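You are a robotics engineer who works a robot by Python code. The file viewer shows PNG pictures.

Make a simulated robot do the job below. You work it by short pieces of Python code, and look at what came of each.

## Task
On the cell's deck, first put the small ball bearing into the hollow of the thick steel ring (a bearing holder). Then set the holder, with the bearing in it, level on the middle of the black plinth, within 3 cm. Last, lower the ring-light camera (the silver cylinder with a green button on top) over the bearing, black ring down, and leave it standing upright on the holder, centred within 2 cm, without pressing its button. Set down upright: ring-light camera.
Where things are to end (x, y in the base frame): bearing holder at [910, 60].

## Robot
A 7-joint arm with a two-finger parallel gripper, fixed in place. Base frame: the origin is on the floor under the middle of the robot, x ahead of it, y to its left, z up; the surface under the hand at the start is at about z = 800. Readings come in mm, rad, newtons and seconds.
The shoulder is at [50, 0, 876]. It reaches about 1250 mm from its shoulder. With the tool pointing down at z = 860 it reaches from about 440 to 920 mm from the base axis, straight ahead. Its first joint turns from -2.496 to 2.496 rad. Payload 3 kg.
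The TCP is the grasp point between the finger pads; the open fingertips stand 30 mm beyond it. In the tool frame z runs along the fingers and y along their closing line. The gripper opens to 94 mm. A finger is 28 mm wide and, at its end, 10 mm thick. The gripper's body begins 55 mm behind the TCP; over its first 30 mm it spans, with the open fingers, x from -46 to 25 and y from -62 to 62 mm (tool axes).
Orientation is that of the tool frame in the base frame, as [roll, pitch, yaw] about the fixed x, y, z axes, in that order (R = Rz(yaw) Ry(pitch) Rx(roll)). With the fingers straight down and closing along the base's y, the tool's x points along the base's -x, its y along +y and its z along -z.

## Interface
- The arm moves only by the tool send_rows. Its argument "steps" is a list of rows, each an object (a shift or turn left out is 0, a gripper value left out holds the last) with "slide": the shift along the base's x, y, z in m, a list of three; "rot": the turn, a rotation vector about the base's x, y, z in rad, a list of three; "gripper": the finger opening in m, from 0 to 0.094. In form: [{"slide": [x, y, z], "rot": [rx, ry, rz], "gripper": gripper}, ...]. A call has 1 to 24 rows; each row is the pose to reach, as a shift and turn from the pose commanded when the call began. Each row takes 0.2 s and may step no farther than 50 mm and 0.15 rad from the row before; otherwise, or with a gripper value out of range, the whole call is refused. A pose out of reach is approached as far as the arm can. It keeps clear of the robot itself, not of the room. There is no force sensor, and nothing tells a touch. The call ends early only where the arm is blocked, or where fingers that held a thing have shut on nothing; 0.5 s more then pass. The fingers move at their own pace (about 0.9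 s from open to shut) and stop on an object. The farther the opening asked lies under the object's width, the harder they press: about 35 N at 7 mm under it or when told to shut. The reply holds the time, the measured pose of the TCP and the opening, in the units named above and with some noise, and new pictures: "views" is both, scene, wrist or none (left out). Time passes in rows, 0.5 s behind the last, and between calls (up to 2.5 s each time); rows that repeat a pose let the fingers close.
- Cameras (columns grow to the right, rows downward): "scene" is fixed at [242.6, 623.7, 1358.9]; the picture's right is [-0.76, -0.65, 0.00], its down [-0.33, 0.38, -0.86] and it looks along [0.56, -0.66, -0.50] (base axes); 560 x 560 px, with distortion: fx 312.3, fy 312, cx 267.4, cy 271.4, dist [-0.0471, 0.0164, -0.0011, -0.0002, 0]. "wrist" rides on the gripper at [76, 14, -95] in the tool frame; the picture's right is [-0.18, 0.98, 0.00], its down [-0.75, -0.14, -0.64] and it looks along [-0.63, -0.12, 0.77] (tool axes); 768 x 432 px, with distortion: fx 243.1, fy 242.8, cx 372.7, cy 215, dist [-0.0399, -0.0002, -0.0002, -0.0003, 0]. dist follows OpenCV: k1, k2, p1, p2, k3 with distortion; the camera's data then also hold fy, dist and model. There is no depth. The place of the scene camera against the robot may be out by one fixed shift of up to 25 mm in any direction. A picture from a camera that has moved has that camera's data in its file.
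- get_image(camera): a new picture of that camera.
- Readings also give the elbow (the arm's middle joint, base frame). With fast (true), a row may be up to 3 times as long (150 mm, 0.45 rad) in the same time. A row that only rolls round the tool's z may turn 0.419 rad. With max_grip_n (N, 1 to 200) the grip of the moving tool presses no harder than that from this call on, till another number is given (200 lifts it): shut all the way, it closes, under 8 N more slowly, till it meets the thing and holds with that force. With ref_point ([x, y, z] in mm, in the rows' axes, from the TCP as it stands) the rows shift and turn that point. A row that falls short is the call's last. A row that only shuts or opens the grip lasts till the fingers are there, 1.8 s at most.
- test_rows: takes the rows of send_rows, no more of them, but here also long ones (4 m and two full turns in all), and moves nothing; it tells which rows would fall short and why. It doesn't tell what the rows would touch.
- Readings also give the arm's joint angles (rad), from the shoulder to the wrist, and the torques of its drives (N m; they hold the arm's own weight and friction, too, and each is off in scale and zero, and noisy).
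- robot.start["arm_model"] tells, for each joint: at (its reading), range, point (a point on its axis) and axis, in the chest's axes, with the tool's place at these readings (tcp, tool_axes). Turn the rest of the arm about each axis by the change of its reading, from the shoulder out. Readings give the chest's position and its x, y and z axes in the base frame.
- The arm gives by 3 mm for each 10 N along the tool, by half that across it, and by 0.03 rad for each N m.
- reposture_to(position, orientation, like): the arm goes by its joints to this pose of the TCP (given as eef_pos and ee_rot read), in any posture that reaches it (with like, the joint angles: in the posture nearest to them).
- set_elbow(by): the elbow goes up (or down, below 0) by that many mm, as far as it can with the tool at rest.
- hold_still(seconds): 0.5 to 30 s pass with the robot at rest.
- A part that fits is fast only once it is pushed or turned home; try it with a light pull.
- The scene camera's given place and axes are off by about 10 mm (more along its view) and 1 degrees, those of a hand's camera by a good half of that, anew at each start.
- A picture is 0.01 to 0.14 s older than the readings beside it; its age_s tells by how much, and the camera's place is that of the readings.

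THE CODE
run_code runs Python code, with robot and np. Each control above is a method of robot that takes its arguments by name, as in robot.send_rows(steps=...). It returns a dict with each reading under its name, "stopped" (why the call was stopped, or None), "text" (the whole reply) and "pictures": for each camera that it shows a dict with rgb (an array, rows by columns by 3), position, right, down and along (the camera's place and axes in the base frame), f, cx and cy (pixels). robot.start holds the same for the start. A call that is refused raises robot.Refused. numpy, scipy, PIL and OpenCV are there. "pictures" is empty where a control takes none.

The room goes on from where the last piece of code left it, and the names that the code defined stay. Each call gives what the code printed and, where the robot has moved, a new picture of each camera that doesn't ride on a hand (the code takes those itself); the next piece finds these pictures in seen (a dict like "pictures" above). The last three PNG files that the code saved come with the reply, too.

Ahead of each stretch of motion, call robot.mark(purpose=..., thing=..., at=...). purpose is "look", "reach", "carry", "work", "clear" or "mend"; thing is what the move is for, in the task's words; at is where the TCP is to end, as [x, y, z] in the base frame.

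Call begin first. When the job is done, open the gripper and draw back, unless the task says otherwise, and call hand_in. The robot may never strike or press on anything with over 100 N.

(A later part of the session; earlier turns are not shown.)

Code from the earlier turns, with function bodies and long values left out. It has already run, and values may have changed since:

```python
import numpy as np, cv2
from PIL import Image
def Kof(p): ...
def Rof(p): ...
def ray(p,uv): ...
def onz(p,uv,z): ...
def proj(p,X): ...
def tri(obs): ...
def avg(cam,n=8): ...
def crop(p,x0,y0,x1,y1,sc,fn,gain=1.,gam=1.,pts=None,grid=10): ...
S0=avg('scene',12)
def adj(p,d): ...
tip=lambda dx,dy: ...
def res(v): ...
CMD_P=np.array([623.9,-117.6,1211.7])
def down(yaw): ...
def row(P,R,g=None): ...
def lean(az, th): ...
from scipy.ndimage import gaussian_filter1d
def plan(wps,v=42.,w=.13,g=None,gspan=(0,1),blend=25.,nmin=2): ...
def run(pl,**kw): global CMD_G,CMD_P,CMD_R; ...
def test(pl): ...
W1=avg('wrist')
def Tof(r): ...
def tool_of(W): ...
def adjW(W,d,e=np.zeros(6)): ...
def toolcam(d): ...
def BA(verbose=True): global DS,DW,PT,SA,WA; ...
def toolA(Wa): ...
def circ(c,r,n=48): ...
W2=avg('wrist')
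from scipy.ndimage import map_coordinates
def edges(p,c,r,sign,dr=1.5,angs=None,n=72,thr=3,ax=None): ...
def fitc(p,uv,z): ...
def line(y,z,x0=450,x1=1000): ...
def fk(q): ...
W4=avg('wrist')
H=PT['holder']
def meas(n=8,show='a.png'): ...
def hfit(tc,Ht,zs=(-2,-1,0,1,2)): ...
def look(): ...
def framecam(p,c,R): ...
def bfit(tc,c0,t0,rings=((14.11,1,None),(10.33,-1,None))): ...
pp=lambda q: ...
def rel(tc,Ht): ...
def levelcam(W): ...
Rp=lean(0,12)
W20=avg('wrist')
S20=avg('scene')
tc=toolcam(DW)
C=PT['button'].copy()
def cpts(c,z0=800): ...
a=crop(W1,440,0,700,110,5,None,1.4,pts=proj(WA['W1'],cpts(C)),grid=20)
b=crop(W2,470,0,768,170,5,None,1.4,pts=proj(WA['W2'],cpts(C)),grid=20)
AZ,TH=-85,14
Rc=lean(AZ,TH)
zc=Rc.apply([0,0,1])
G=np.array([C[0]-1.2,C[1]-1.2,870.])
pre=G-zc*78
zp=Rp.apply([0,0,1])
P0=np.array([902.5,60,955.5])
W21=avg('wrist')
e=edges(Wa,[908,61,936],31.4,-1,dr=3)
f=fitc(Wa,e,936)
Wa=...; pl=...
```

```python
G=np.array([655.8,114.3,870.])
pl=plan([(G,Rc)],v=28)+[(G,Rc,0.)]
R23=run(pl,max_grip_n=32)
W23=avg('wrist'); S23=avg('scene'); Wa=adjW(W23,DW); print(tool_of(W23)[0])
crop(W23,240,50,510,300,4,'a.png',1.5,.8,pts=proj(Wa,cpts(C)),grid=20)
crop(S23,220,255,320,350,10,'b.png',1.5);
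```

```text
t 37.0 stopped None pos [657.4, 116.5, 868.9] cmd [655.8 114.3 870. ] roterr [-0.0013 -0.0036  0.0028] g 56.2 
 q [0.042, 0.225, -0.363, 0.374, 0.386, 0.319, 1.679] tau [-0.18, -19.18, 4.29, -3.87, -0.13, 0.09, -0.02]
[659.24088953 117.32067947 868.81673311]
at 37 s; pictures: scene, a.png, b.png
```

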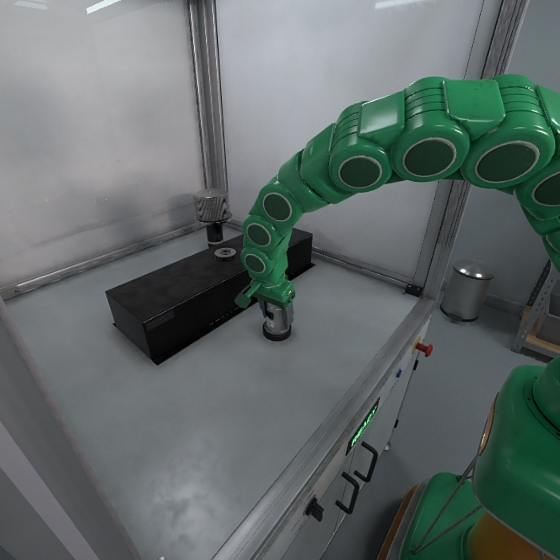

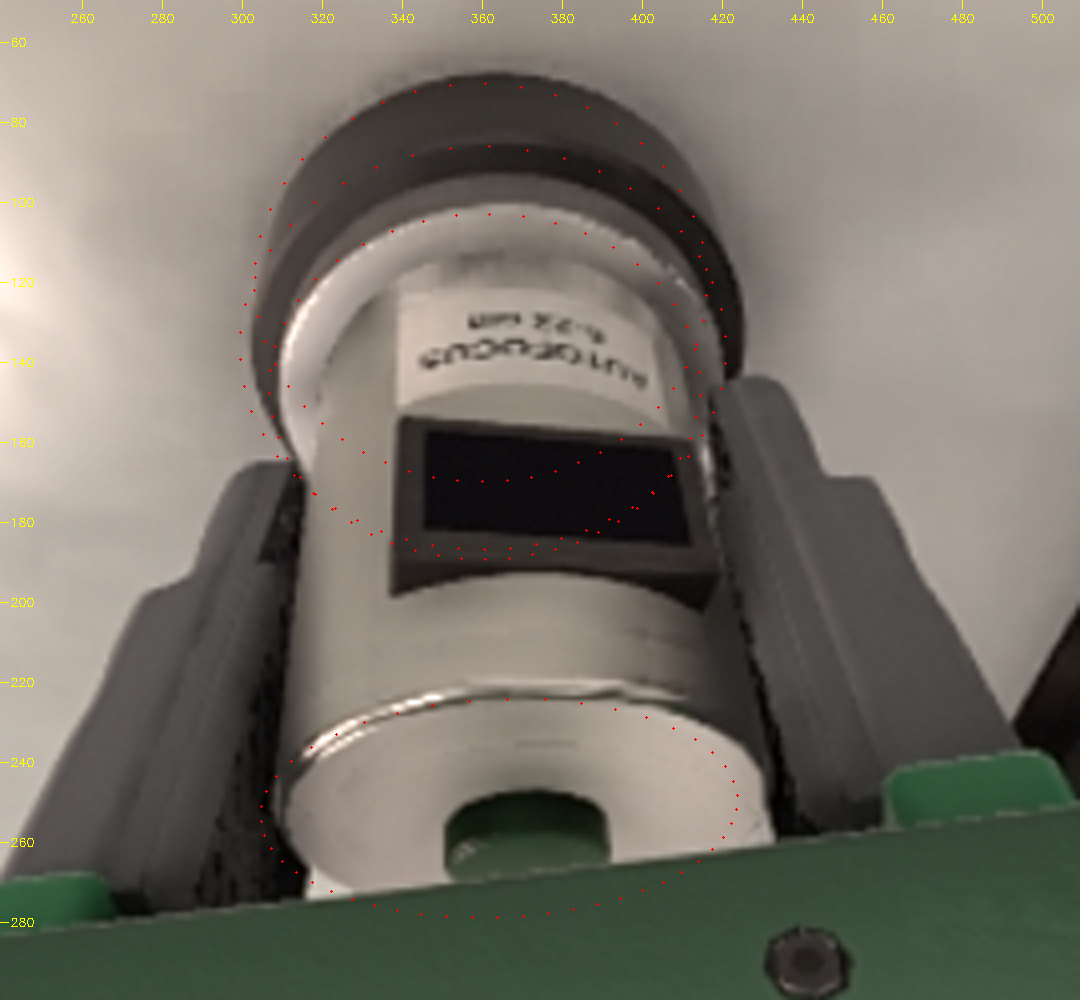

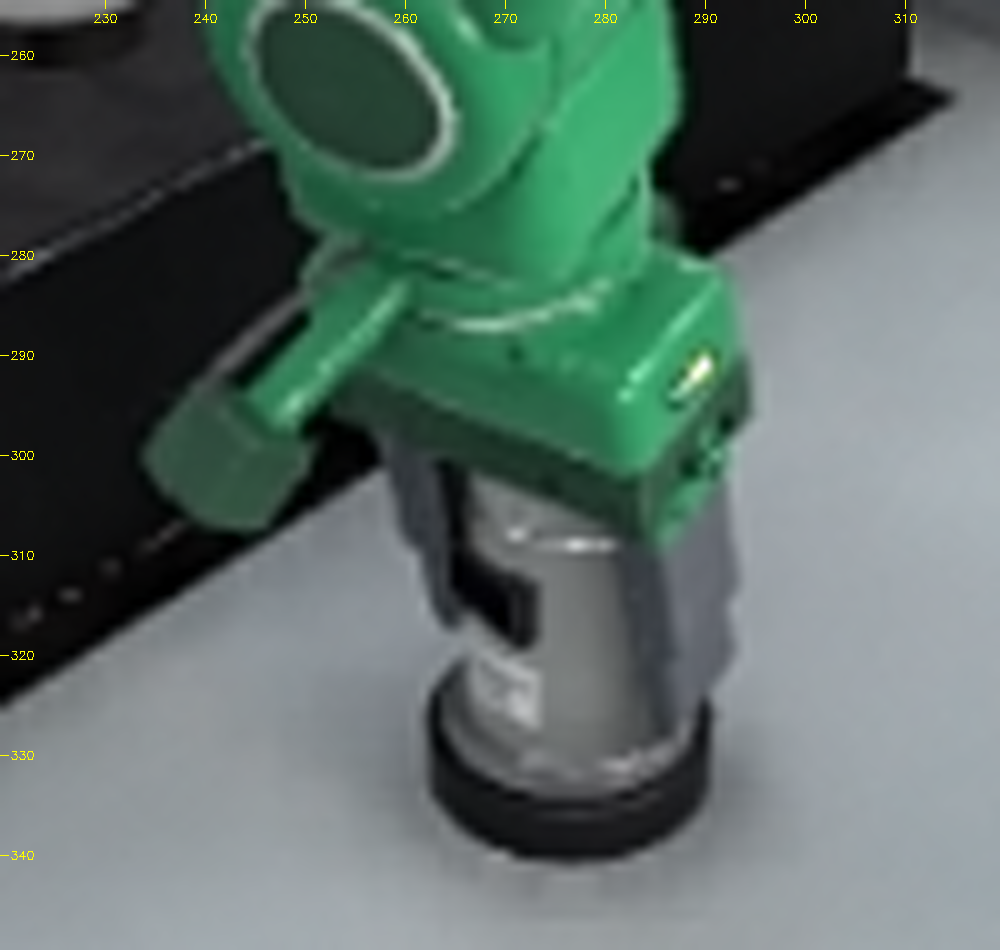

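```python
def lcam(W,th=TH):
    tc=toolcam(DW); tc['rgb']=W['rgb']; return framecam(tc,[0,0,0],lean(0,th).as_matrix().T)   # level frame at the TCP, x = lean direction
q=lcam(W23); print(q['position'])
A=np.arange(120,245,3)
eb=edges(q,[2,0,-69],38,1,dr=3,angs=A); print('ring bottom',[fitc(q,eb,z) for z in(-68,-69,-70)])
ec=edges(q,[2,0,-51],32.5,-1,dr=2.5,angs=A); print('collar foot',[fitc(q,ec,z) for z in(-50,-51,-52)])
f=fitc(q,eb,-69); c=np.array([f[0],f[1],0])
crop(W23,280,55,450,285,5,'a.png',1.4,.7,pts=np.r_[eb,ec,proj(q,np.r_[circ(c+[0,0,24],26.5),circ(c+[0,0,-44],26.5),circ(c+[0,0,-44],32.5),circ(c+[0,0,-51],f[2])])],grid=20)
Rq=lean(0,TH); HP=np.array([908.6,62.0,936.5])
T=HP+[-f[0]-1.8,-f[1]-1.2,69]; print(T)
pl=plan([(G+[2,0,110],Rc),([735,100,1045],lean(-55,TH)),([860,68,1048],lean(-5,TH)),(T+[0,0,40],Rq),(T+[0,0,26],Rq)],v=36,w=.12,blend=14)
test(pl); print([p.round().tolist() for p,_,_ in pl])
```

```text
[-92.02824202  15.62885987  72.40019468]
ring bottom [array([ 1.51, -0.1 , 37.59,  0.05, 42.  ]), array([ 2.17, -0.21, 37.85,  0.05, 42.  ]), array([ 2.84, -0.33, 38.12,  0.05, 42.  ])]
collar foot [array([ 0.52,  0.53, 31.67,  0.09, 39.  ]), array([ 1.28,  0.41, 31.93,  0.09, 39.  ]), array([ 2.03,  0.28, 32.19,  0.09, 39.  ])]
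[ 904.63   61.01 1005.5 ]
19 every row is in reach
[[656.0, 114.0, 882.0], [656.0, 114.0, 905.0], [657.0, 114.0, 939.0], [659.0, 114.0, 972.0], [672.0, 112.0, 992.0], [689.0, 109.0, 1006.0], [706.0, 105.0, 1020.0], [723.0, 102.0, 1035.0], [740.0, 99.0, 1044.0], [756.0, 95.0, 1046.0], [773.0, 90.0, 1046.0], [789.0, 86.0, 1046.0], [806.0, 82.0, 1047.0], [822.0, 78.0, 1047.0], [839.0, 73.0, 1047.0], [856.0, 69.0, 1048.0], [884.0, 64.0, 1046.0], [900.0, 62.0, 1039.0], [905.0, 61.0, 1032.0]]
at 37 s; pictures: scene, a.png
```

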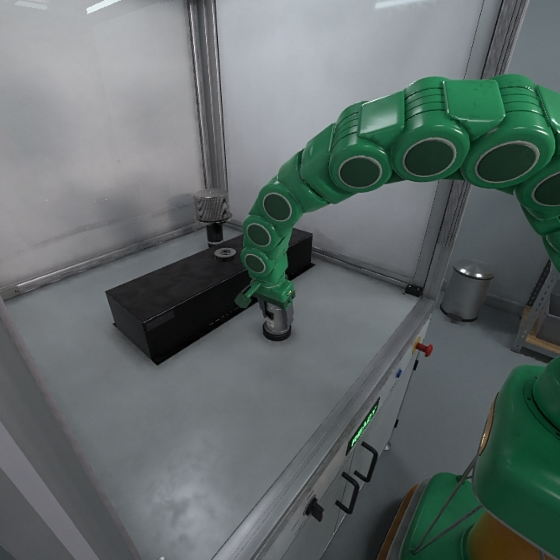

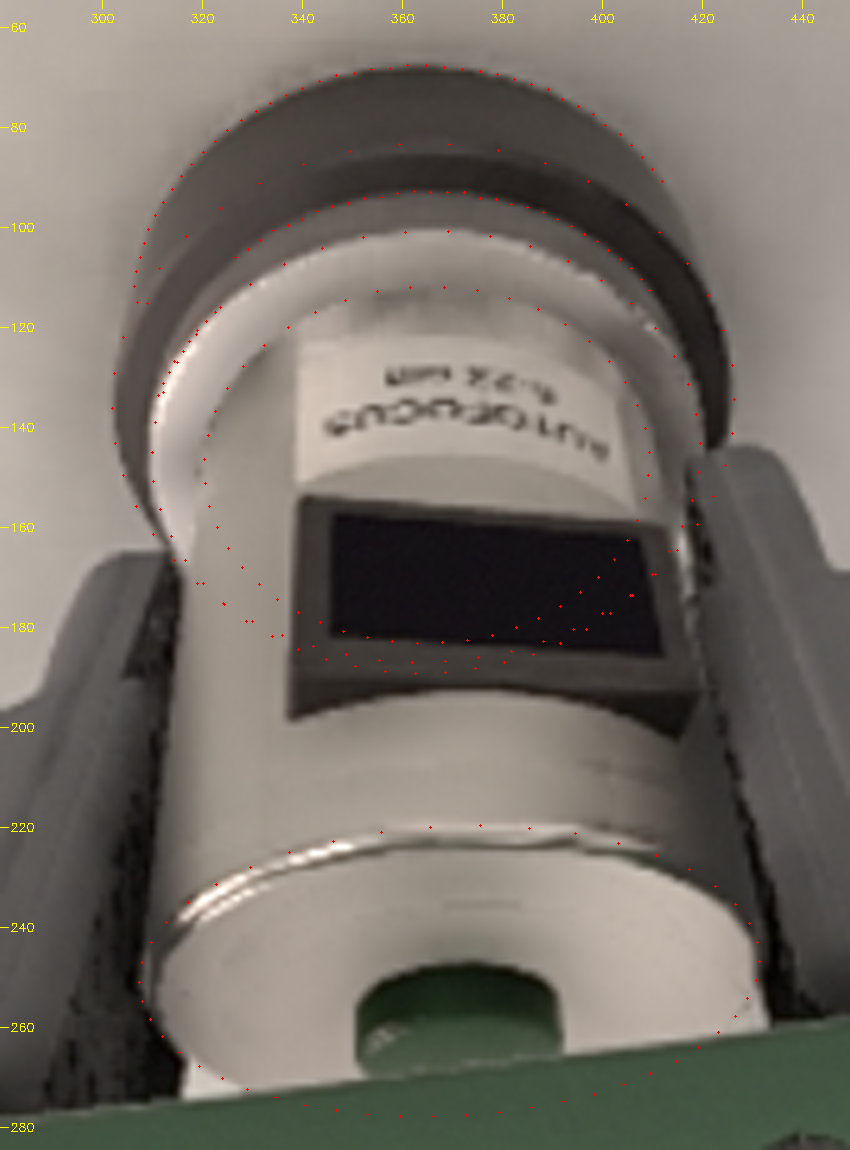

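```python
robot.mark(purpose='carry',thing='ring-light camera',at=T.tolist())
R24=run([(G+[0,0,4],Rc,None),(G+[0,0,13],Rc,None)])
def inhand(W):
    q=lcam(W); eb=edges(q,[2,0,-69],38,0,dr=3,angs=A,thr=1); ec=edges(q,[1.5,0,-51],32,-1,dr=2.5,angs=A,thr=1)
    print('ring bottom',fitc(q,eb,-69),'collar',fitc(q,ec,-51))
    g0=W23['rgb'].mean(2).astype(np.float32); g1=W['rgb'].mean(2).astype(np.float32)
    m=cv2.matchTemplate(cv2.resize(g1[138:208,325:425],None,fx=4,fy=4),cv2.resize(g0[148:198,335:415],None,fx=4,fy=4),cv2.TM_CCOEFF_NORMED)
    print('display shift px',np.array(cv2.minMaxLoc(m)[3])/4-10); return q
W24=avg('wrist'); inhand(W24)
crop(W24,240,50,510,300,4,'a.png',1.5,.8,grid=20);
```

```text
t 37.9 stopped None pos [657.0, 115.7, 882.1] cmd [655.8 114.3 883. ] roterr [-0.0013 -0.0036  0.0028] g 56.2 
 q [0.04, 0.218, -0.36, 0.374, 0.386, 0.326, 1.67] tau [0.27, -27.17, 4.56, -9.34, -0.49, -0.11, 0.0]
ring bottom [ 2.13 -0.22 37.82  0.05 42.  ] collar [ 1.26  0.41 31.91  0.1  38.  ]
display shift px [0. 0.]
at 38 s; pictures: scene, a.png
```

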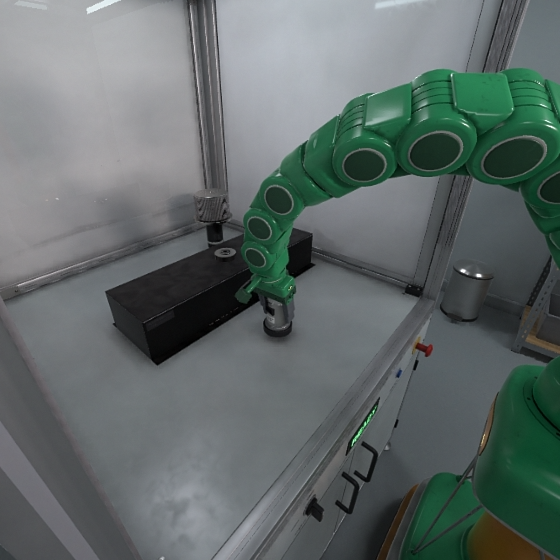

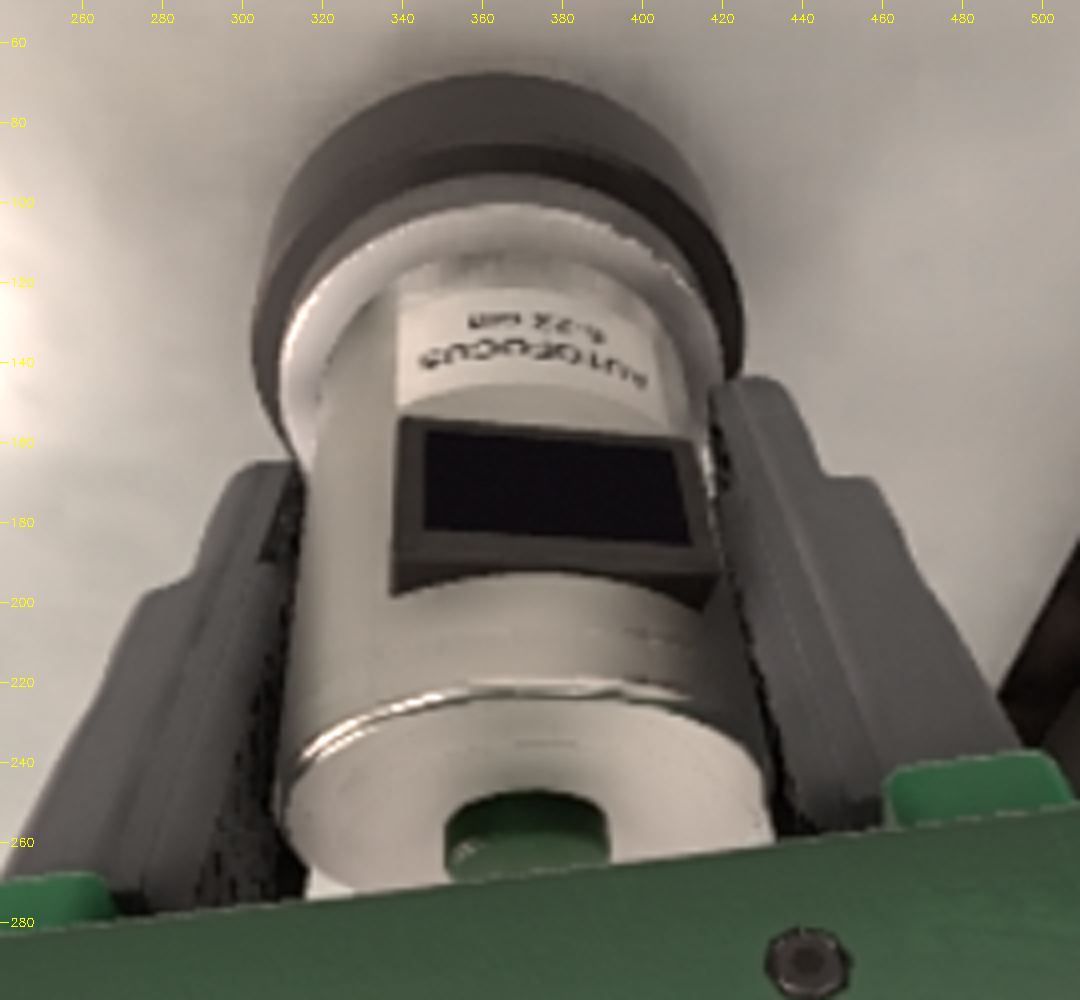

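```python
pl=plan([(G+[2,0,100],lean(-80,TH)),([735,100,1045],lean(-55,TH)),([860,68,1048],lean(-8,TH)),(T+[0,0,40],Rq),(T+[0,0,22],Rq)],v=36,w=.12,blend=14)
R25=run(pl)
W25=avg('wrist'); S25=avg('scene',16); q=inhand(W25); p=tool_of(W25)[0]; print(p,HP-p)
crop(W25,270,35,460,175,7,'a.png',1.3,.55,pts=proj(q,np.r_[circ(HP-p,31.5),circ(HP-p-[0,0,16],31.5)]))
crop(S25,195,205,255,270,15,'b.png',1.4,.55);
```

```text
t 41.8 stopped None pos [903.7, 61.2, 1025.2] cmd [ 904.6   61.  1027.5] roterr [ 0.0025 -0.0007 -0.004 ] g 56.2 
 q [0.155, 0.36, -0.152, 0.086, 0.112, 0.485, 0.133] tau [0.04, -33.81, 2.44, -19.72, -0.11, -0.76, 0.21]
ring bottom [ 2.21 -0.4  37.21  0.29 38.  ] collar [ 2.42  0.04 32.37  0.07 40.  ]
display shift px [-0.25 -0.5 ]
[ 906.02756271   61.69800285 1024.78651159] [  2.57243729   0.30199715 -88.28651159]
at 42 s; pictures: scene, a.png, b.png
```

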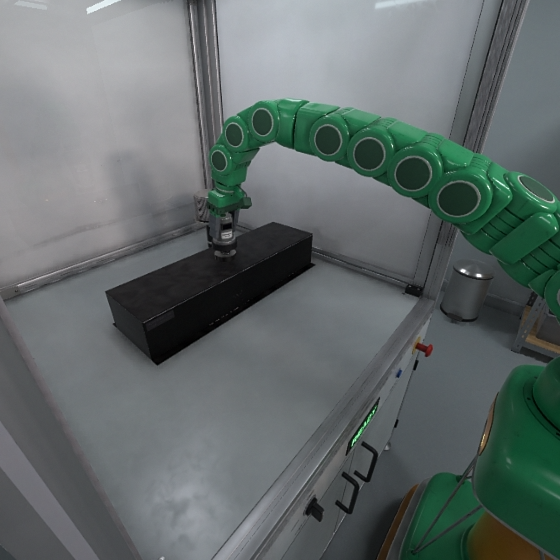

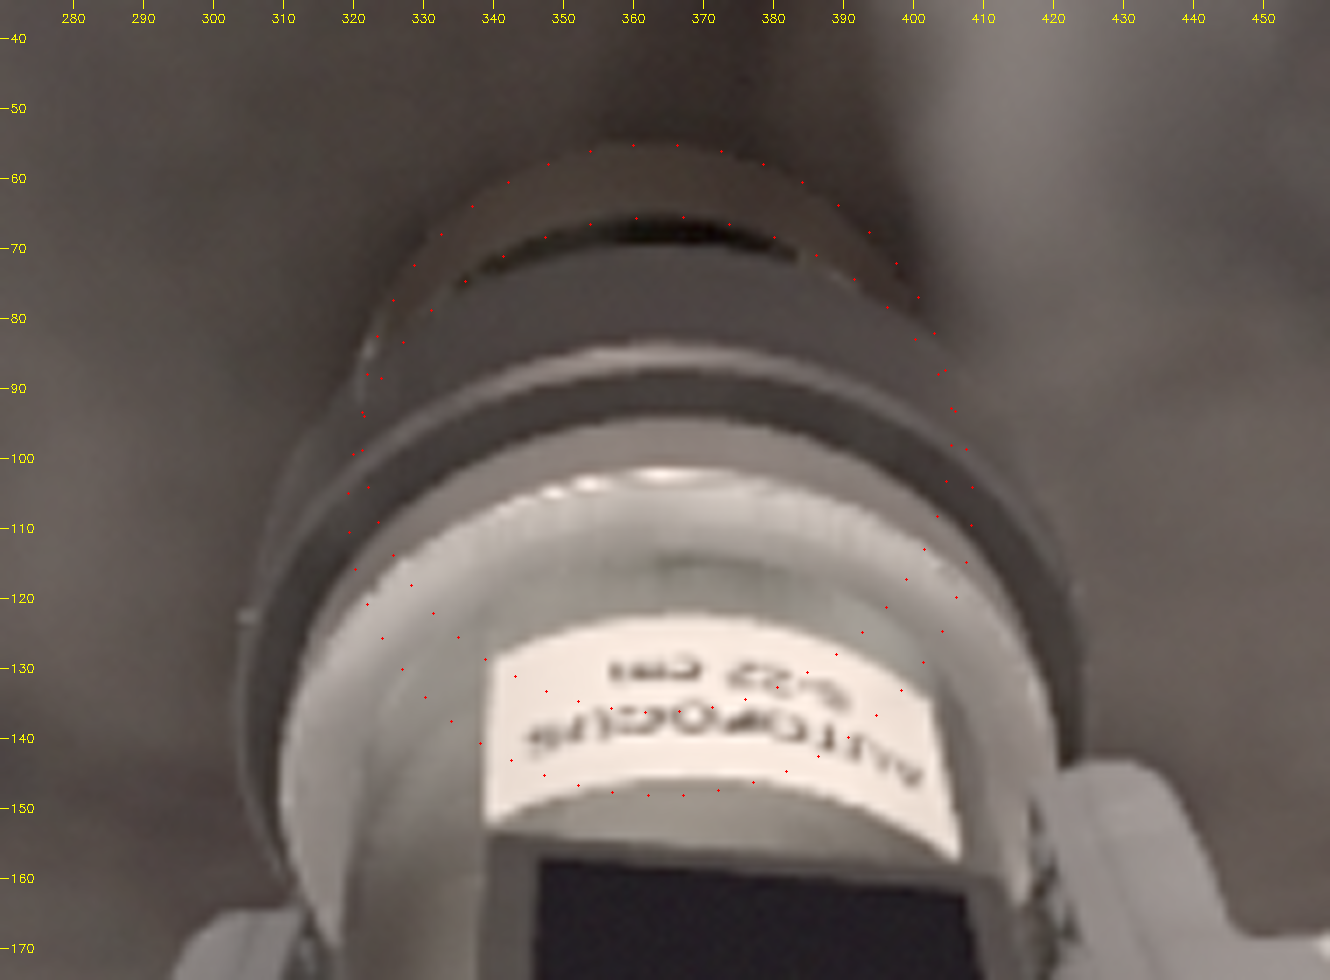

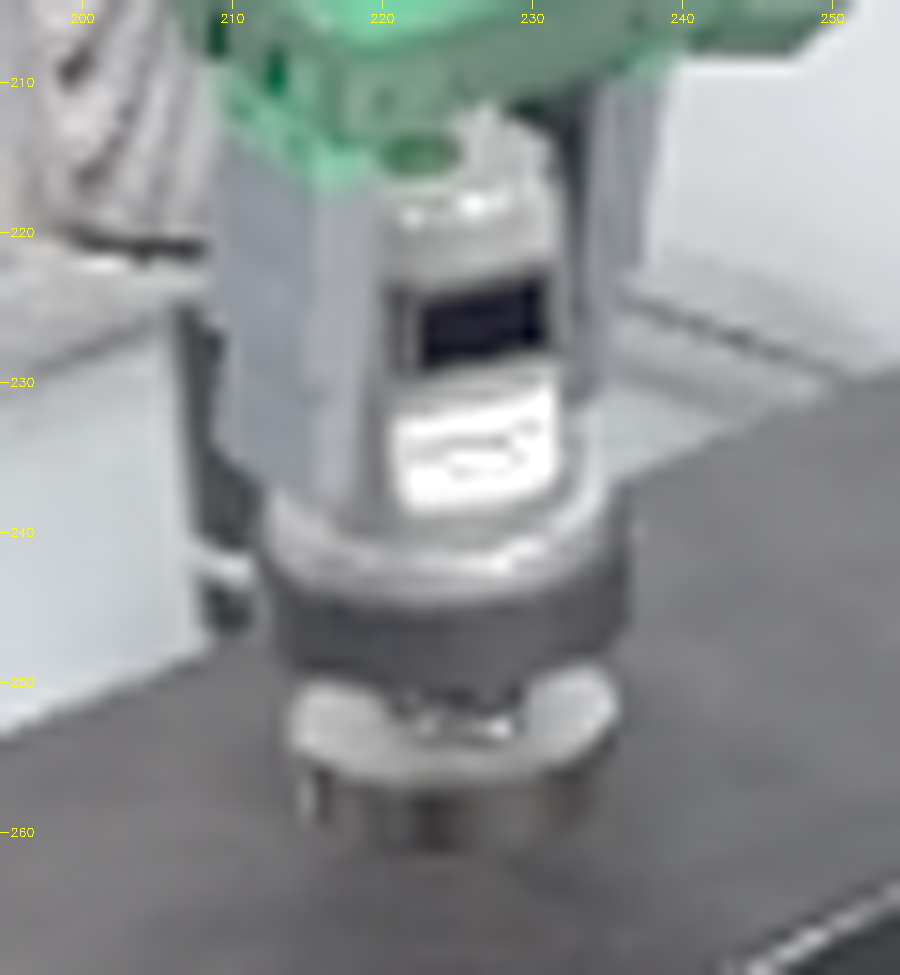

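```python
P1=CMD_P.copy()
robot.mark(purpose='carry',thing='ring-light camera',at=(P1+[0,.4,-20.3]).tolist())
R26=run([(P1+[0,.4,-d],Rq,None) for d in(5,11,15.5,18.3,20.3)])
W26=avg('wrist'); S26=avg('scene',16); q=inhand(W26); p=tool_of(W26)[0]; print(p,HP-p)
crop(W26,270,35,460,175,7,'a.png',1.3,.55,pts=proj(q,circ(HP-p-[0,0,16],31.5)))
crop(S26,195,205,255,270,15,'b.png',1.4,.55);
```

```text
t 42.9 stopped None pos [905.3, 60.8, 1007.5] cmd [ 904.6   61.4 1007.2] roterr [ 0.0025 -0.0027 -0.004 ] g 56.2 
 q [0.155, 0.36, -0.154, 0.099, 0.115, 0.466, 0.131] tau [0.76, -25.86, 1.6, 0.1, -0.1, -0.09, 0.01]
ring bottom [ 0.79 -0.23 36.4   0.35 42.  ] collar [ 2.58 -0.03 32.63  0.06 40.  ]
display shift px [ 0.  -0.5]
[ 905.36067861   62.216198   1008.42137615] [  3.23932139  -0.216198   -71.92137615]
at 43 s; pictures: scene, a.png, b.png
```

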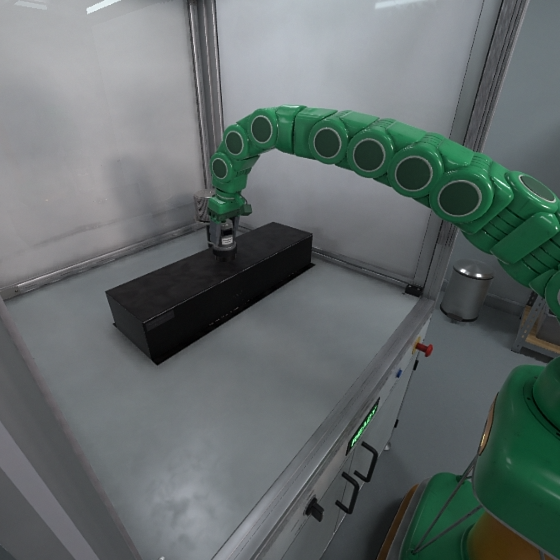

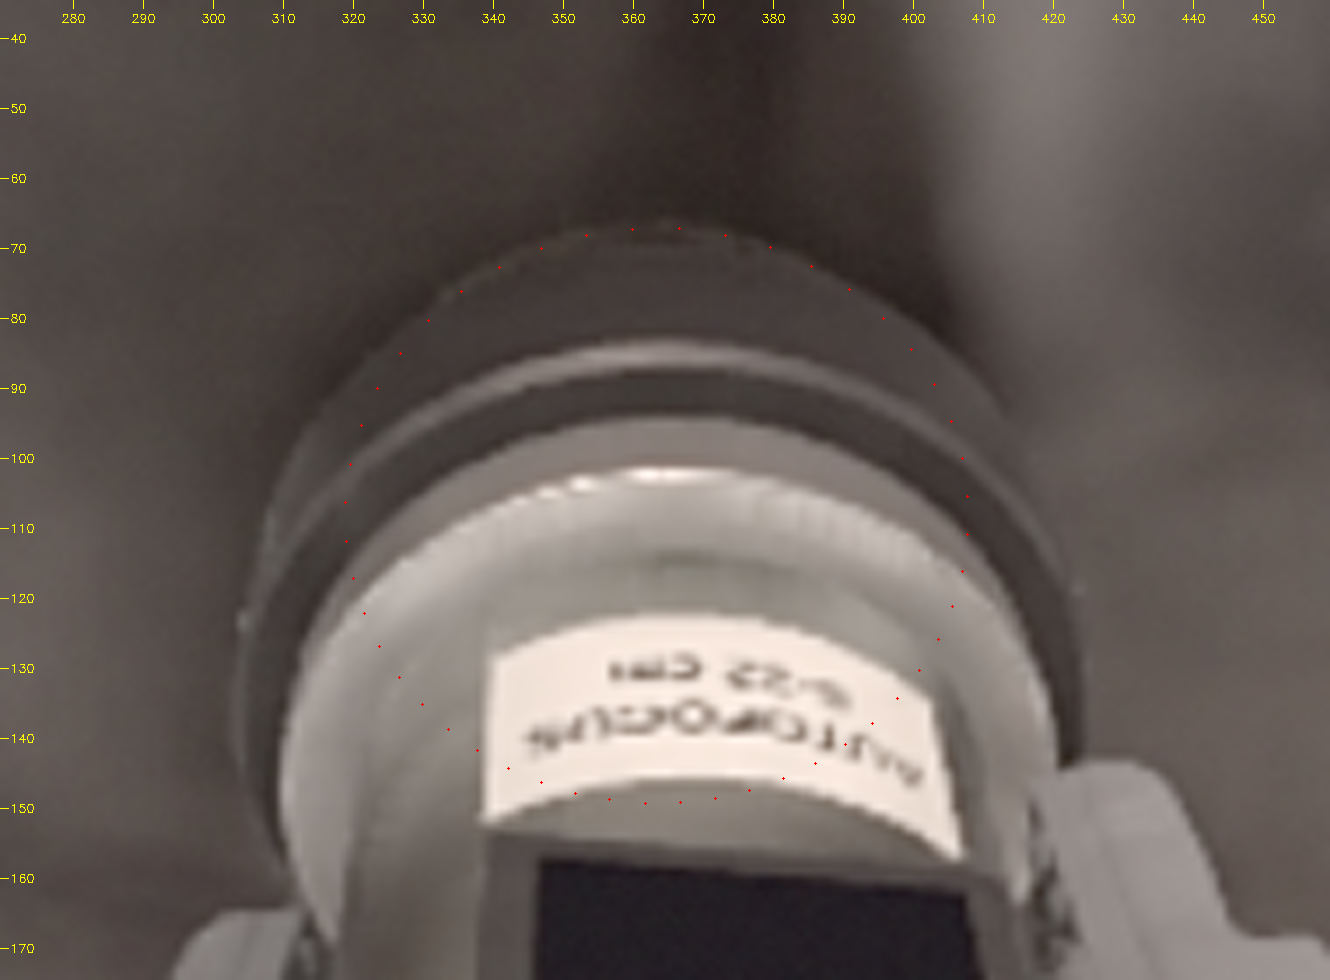

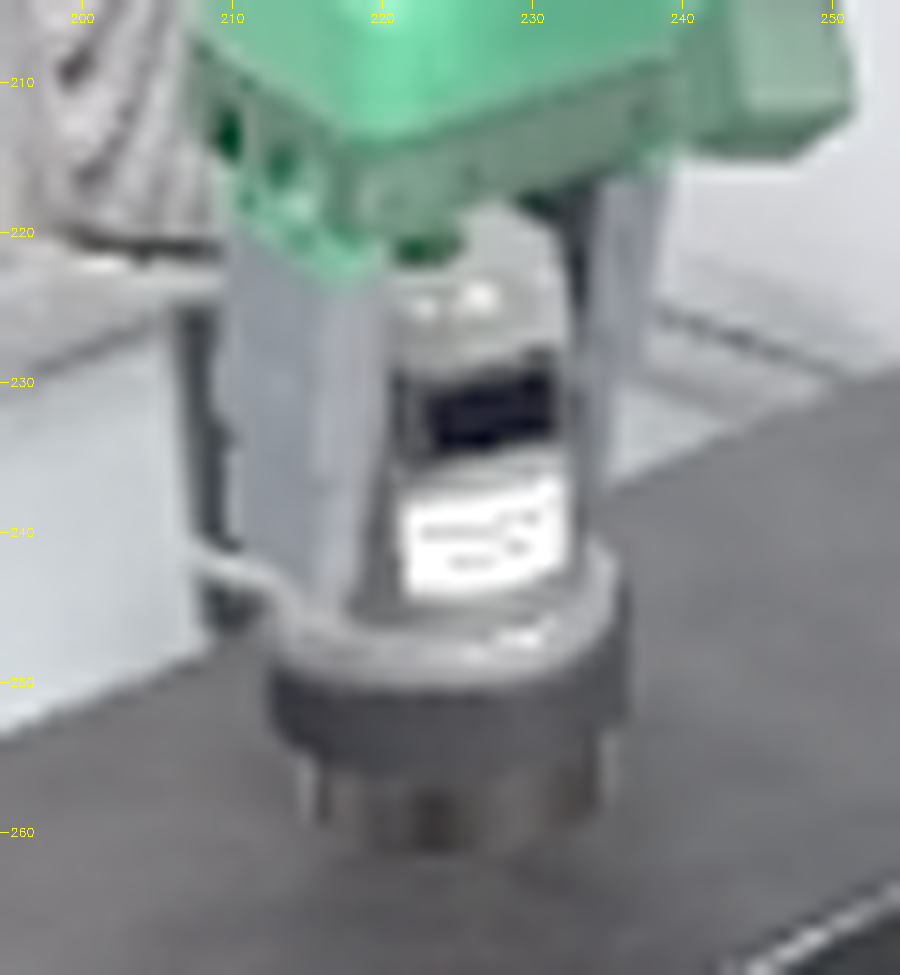

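```python
def ortho(q,z,xs,ys):
    X,Y=np.meshgrid(xs,ys,indexing='ij'); uv=proj(q,np.c_[X.ravel(),Y.ravel(),np.full(X.size,z)])
    return map_coordinates(q['rgb'].mean(2),[uv[:,1],uv[:,0]],order=1,cval=np.nan).reshape(X.shape)
def lineedge(q,z,pts,dirn,sign,dr=8):
    g=q['rgb'].mean(2); out=[]
    for c in pts:
        X=np.r_[c,z]+np.outer(np.linspace(-dr,dr,81),np.r_[dirn,0]); uv=proj(q,X)
        if uv.min()<1 or uv[:,0].max()>766: continue
        v=map_coordinates(g,[uv[:,1],uv[:,0]],order=3); d=sign*gaussian_filter1d(v,3,order=1,mode='nearest'); i=d.argmax()
        if 4<i<76: out.append(X[i])
    return np.array(out)
for nm,W,z0 in(('20',W20,-35.8),('21',W21,-77),('25',W25,-104.5),('26',W26,-87)):
    q=levelcam(W); p=tool_of(W)[0]
    for z in (z0,):
        far=lineedge(q,z,[(997-p[0],y) for y in list(range(-300,-180,10))+list(range(190,300,10))],[1,0],1)
        rt=lineedge(q,z,[(x-p[0],-263-p[1]) for x in range(850,990,8)],[0,-1],1,14)
        lf=lineedge(q,z,[(x-p[0],386-p[1]) for x in range(850,995,4)],[0,1],1,14)
        print(nm,p.round(1),z,'far',np.median(far[:,0]).round(2),'right',np.median(rt[:,1]).round(1) if len(rt) else None,'left',np.median(lf[:,1]).round(1) if len(lf) else None)
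# hollow depth: profile down the far wall in the first scene picture
g=S0['rgb'].mean(2); print(g[277:294,369:380].round(0).astype(int))
for dz in(0,8,9,11): print(dz,proj(SA,[H+[5.9,-16.7,-dz]]).round(2))
print('near rim',proj(SA,[H+[-5.9,16.7,0],H+[-10.5,29.7,0],H+[10.5,-29.7,0],H+[-10.5,29.7,-16]]).round(2))
crop(W26,0,0,768,432,2,'a.png',1.2,.6,grid=50)
a=crop(W21,345,128,395,178,14,None,1.3,.7); Wa=WA['W4']; b=crop(W4,370,130,420,180,14,None,1.5,pts=proj(Wa,np.r_[circ(H,17.75),circ(H-[0,0,9],17.75)]))
Image.fromarray(np.hstack([a,b])).save('b.png')
```

```text
20 [903.2  60.9 956.4] -35.8 far 91.81 right -321.5 left 327.5
21 [896.5  61.1 997.1] -77 far 100.88 right -321.3 left 327.0
25 [ 906.    61.7 1024.8] -104.5 far 90.37 right -322.9 left 324.0
26 [ 905.4   62.2 1008.4] -87 far 90.04 right -322.1 left 325.5
[[ 60  56  52  48  45  45  46  51  59  65  69]
 [ 65  61  56  53  53  50  39  36  36  36  44]
 [ 78  77  77  83  88  88  85  75  58  33  29]
 [ 84  81  79  82  85  92  95  95  97  88  62]
 [ 79  73  72  63  47  60  72  86  88  93  93]
 [ 48  34  61  42  28  35  46  58  70  78  86]
 [ 50  50  67  58  54  54  56  57  59  57  68]
 [ 80  72  72  72  73  72  70  68  68  52  52]
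 [ 91  79  69  72  72  73  73  73  75  67  69]
 [ 85  82  83  84  70  66  71  72  75  88  93]
 [ 81  81  81  83  82  80  84  85  87  90  93]
 [ 70  75  78  80  82  82  84  84  83  86  90]
 [ 69  70  70  73  76  78  77  77  77  75  77]
 [ 69  70  69  71  74  75  67  67  66  68  69]
 [ 68  68  67  71  74  74  66  65  64  67  69]
 [ 96  86  70  70  72  72  64  64  63  67  67]
 [107 107 110 106 102  93  83  84  80  83  93]]
0 [[374.56 280.98]]
8 [[374.15 283.05]]
9 [[374.1 283.3]]
11 [[374.   283.82]]
near rim [[373.53 286.38]
 [373.12 288.56]
 [374.94 278.96]
 [372.29 292.78]]
at 43 s; pictures: a.png, b.png
```

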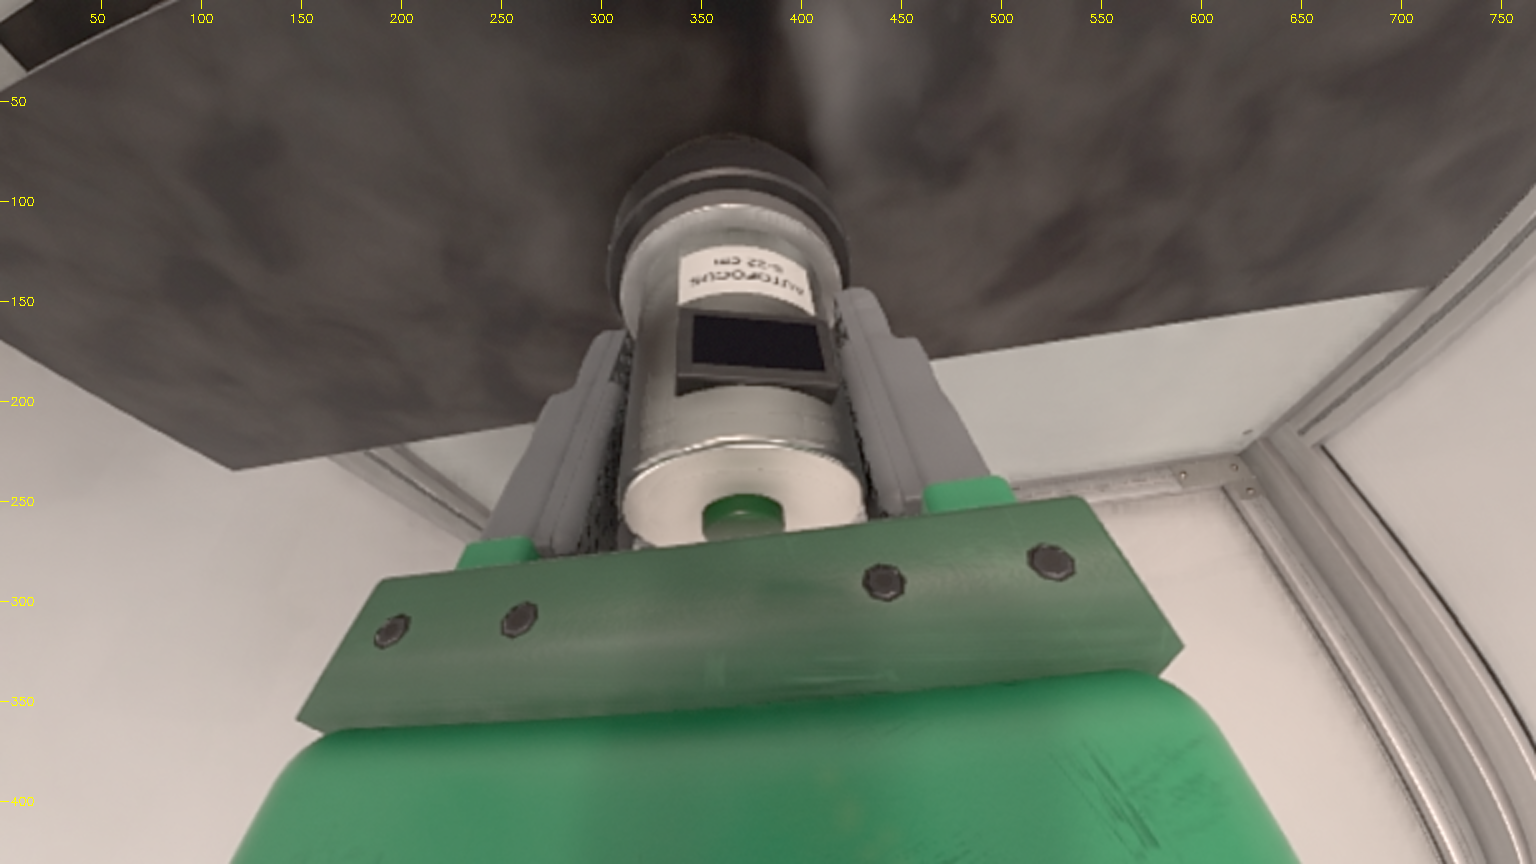

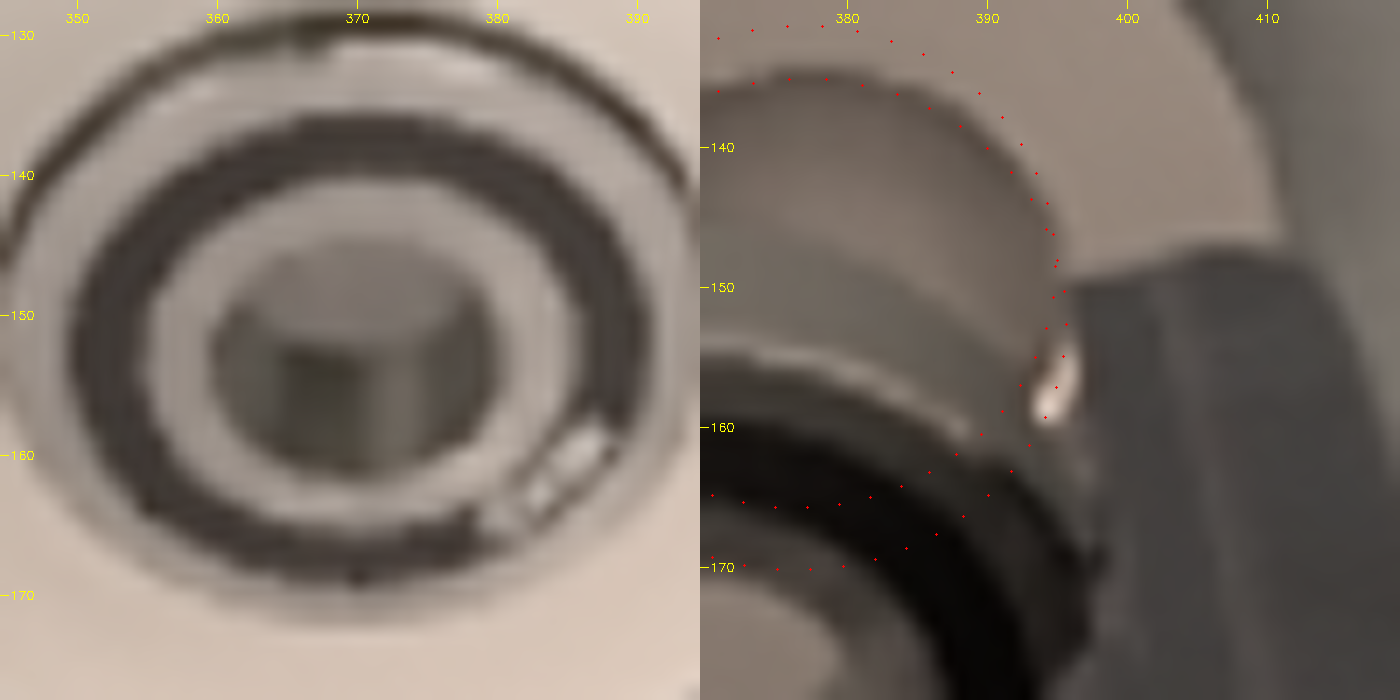

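```python
zq=Rq.apply([0,0,1]); P2=CMD_P+[0,0,.8]
robot.mark(purpose='clear',thing='ring-light camera',at=[800,61,1130])
R27=run([(P2,Rq,64.),(P2,Rq,84.),(P2,Rq,84.)])
W27=avg('wrist'); S27=avg('scene',16); q=inhand(W27); p=tool_of(W27)[0]; print(p,HP-p)
q=levelcam(W27); z=-87
rt=lineedge(q,z,[(x-p[0],-263-p[1]) for x in range(850,990,8)],[0,-1],1,14); lf=lineedge(q,z,[(x-p[0],386-p[1]) for x in range(850,995,4)],[0,1],1,14); print(np.median(lf[:,1])-np.median(rt[:,1]))
a=crop(W26,280,50,450,285,4,None,1.3,.6,grid=20); b=crop(W27,280,50,450,285,4,None,1.3,.6,grid=20); Image.fromarray(np.hstack([a,b])).save('a.png')
a=crop(S26,202,205,248,270,15,None,1.4,.55); b=crop(S27,202,205,248,270,15,None,1.4,.55); Image.fromarray(np.hstack([a,b])).save('b.png')
```

```text
t 44.1 stopped None pos [904.2, 60.7, 1008.1] cmd [ 904.6   61.4 1008. ] roterr [ 0.0044 -0.0027 -0.0035] g 84.6 
 q [0.155, 0.358, -0.154, 0.101, 0.115, 0.466, 0.129] tau [0.09, -27.45, 2.39, -8.21, 0.04, -0.22, 0.0]
ring bottom [ 1.25  0.3  36.16  0.44 42.  ] collar [ 4.26  0.43 32.98  0.05 42.  ]
display shift px [1.5 3.5]
[ 904.59843475   61.09071282 1007.24962052] [  4.00156525   0.90928718 -70.74962052]
649.0
at 44 s; pictures: scene, a.png, b.png
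```

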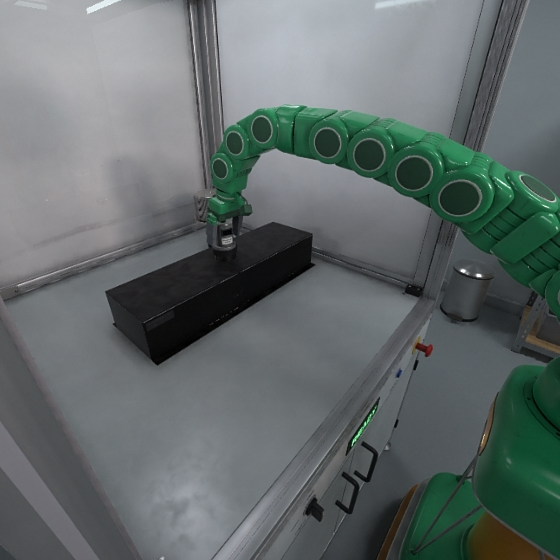

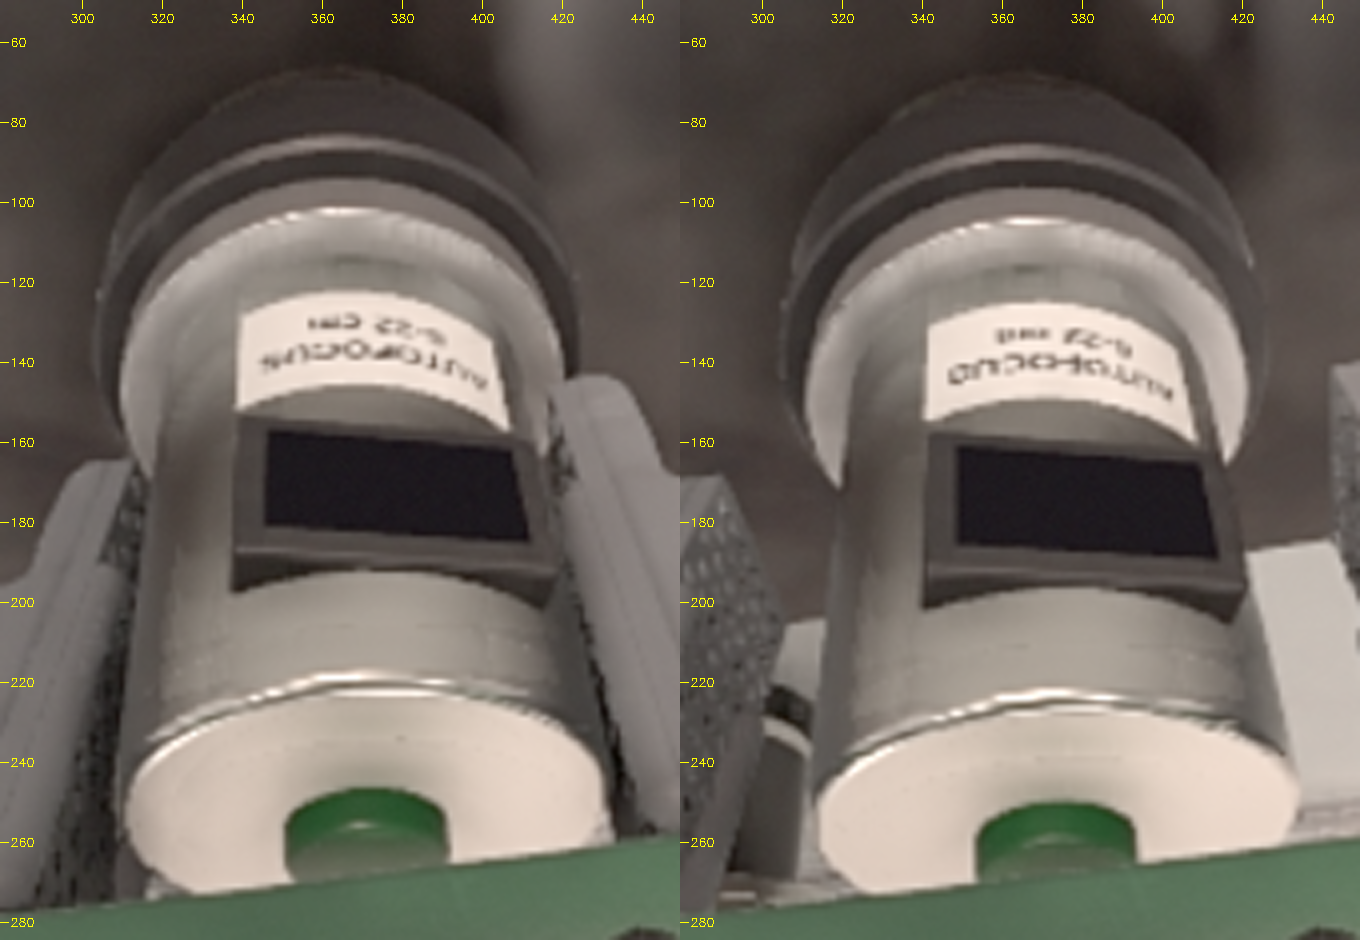

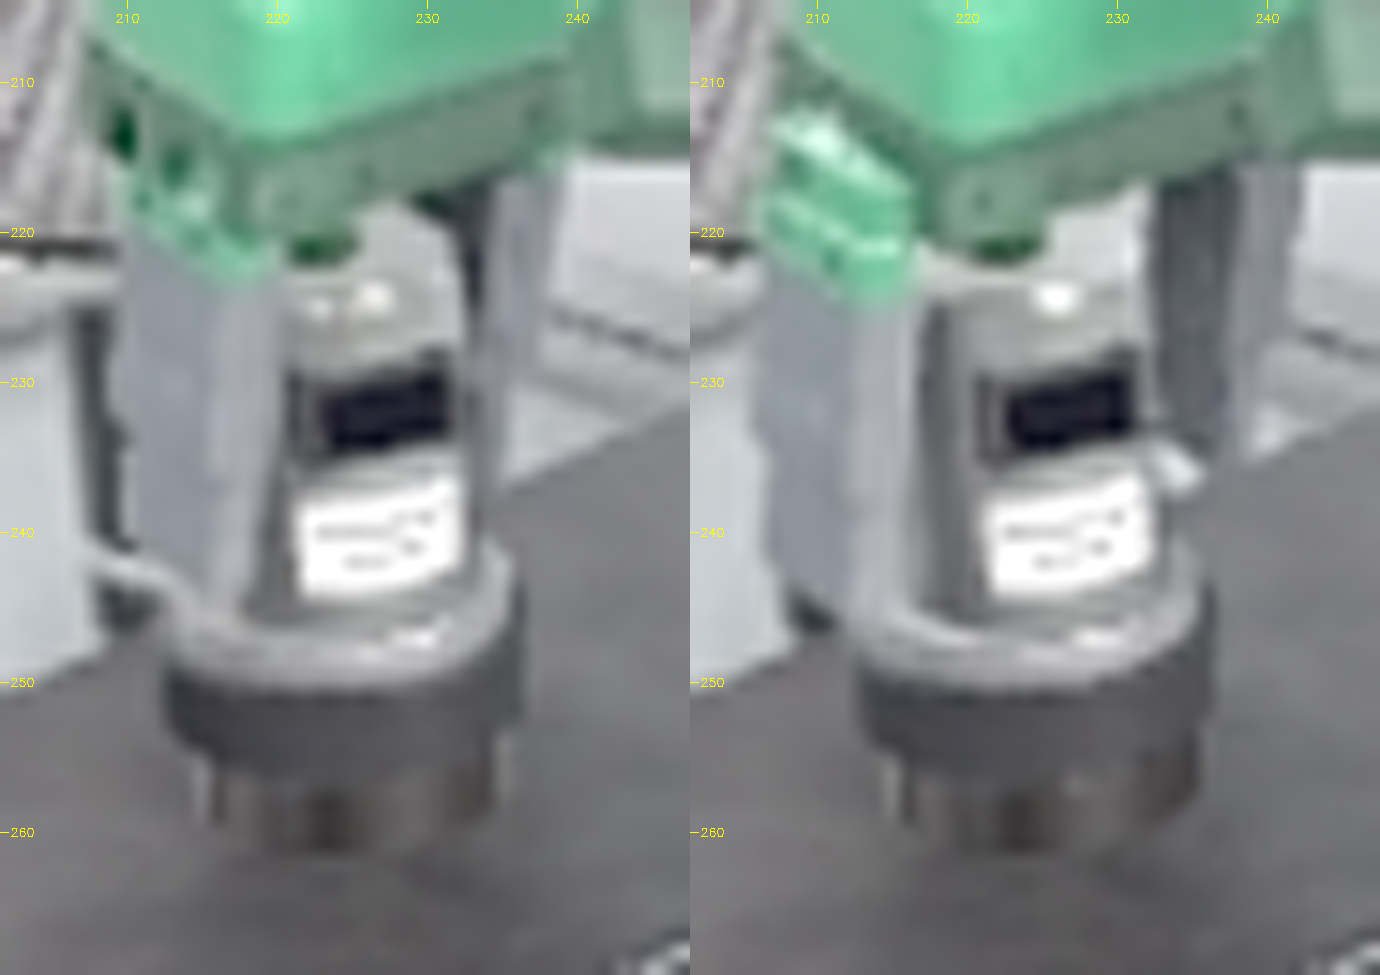

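```python
pl=plan([(P2-zq*60,Rq),([800,61,1130],Rq)],v=34,blend=18)
t=robot.test_rows(steps=[row(*x) for x in pl])['text']; print(t)
if t.startswith('every'):
    R28=run(pl)
    W28=avg('wrist'); S28=avg('scene',16); Wa=adjW(W28,DW)
    crop(W28,300,90,440,220,8,'a.png',1.4,.55)
    crop(S28,195,205,255,270,15,'b.png',1.4,.55)
    d=np.abs(S28['rgb']/S28['rgb'][400:500,100:250].mean()-S0['rgb']/S0['rgb'][400:500,100:250].mean()).mean(2)
    Image.fromarray(np.clip(d*400,0,255).astype(np.uint8)).resize((1120,1120)).save('c.png')
```

```text
every row is in reach
t 46.2 stopped None pos [800.8, 61.8, 1128.5] cmd [ 800.   61. 1130.] roterr [ 0.0044 -0.0027 -0.0035] g 84.6 
 q [0.113, 0.227, -0.134, 0.208, 0.194, 0.456, 0.07] tau [-0.17, -21.3, 2.65, -8.46, 0.12, -0.39, 0.05]
at 46 s; pictures: scene, a.png, b.png, c.png
```

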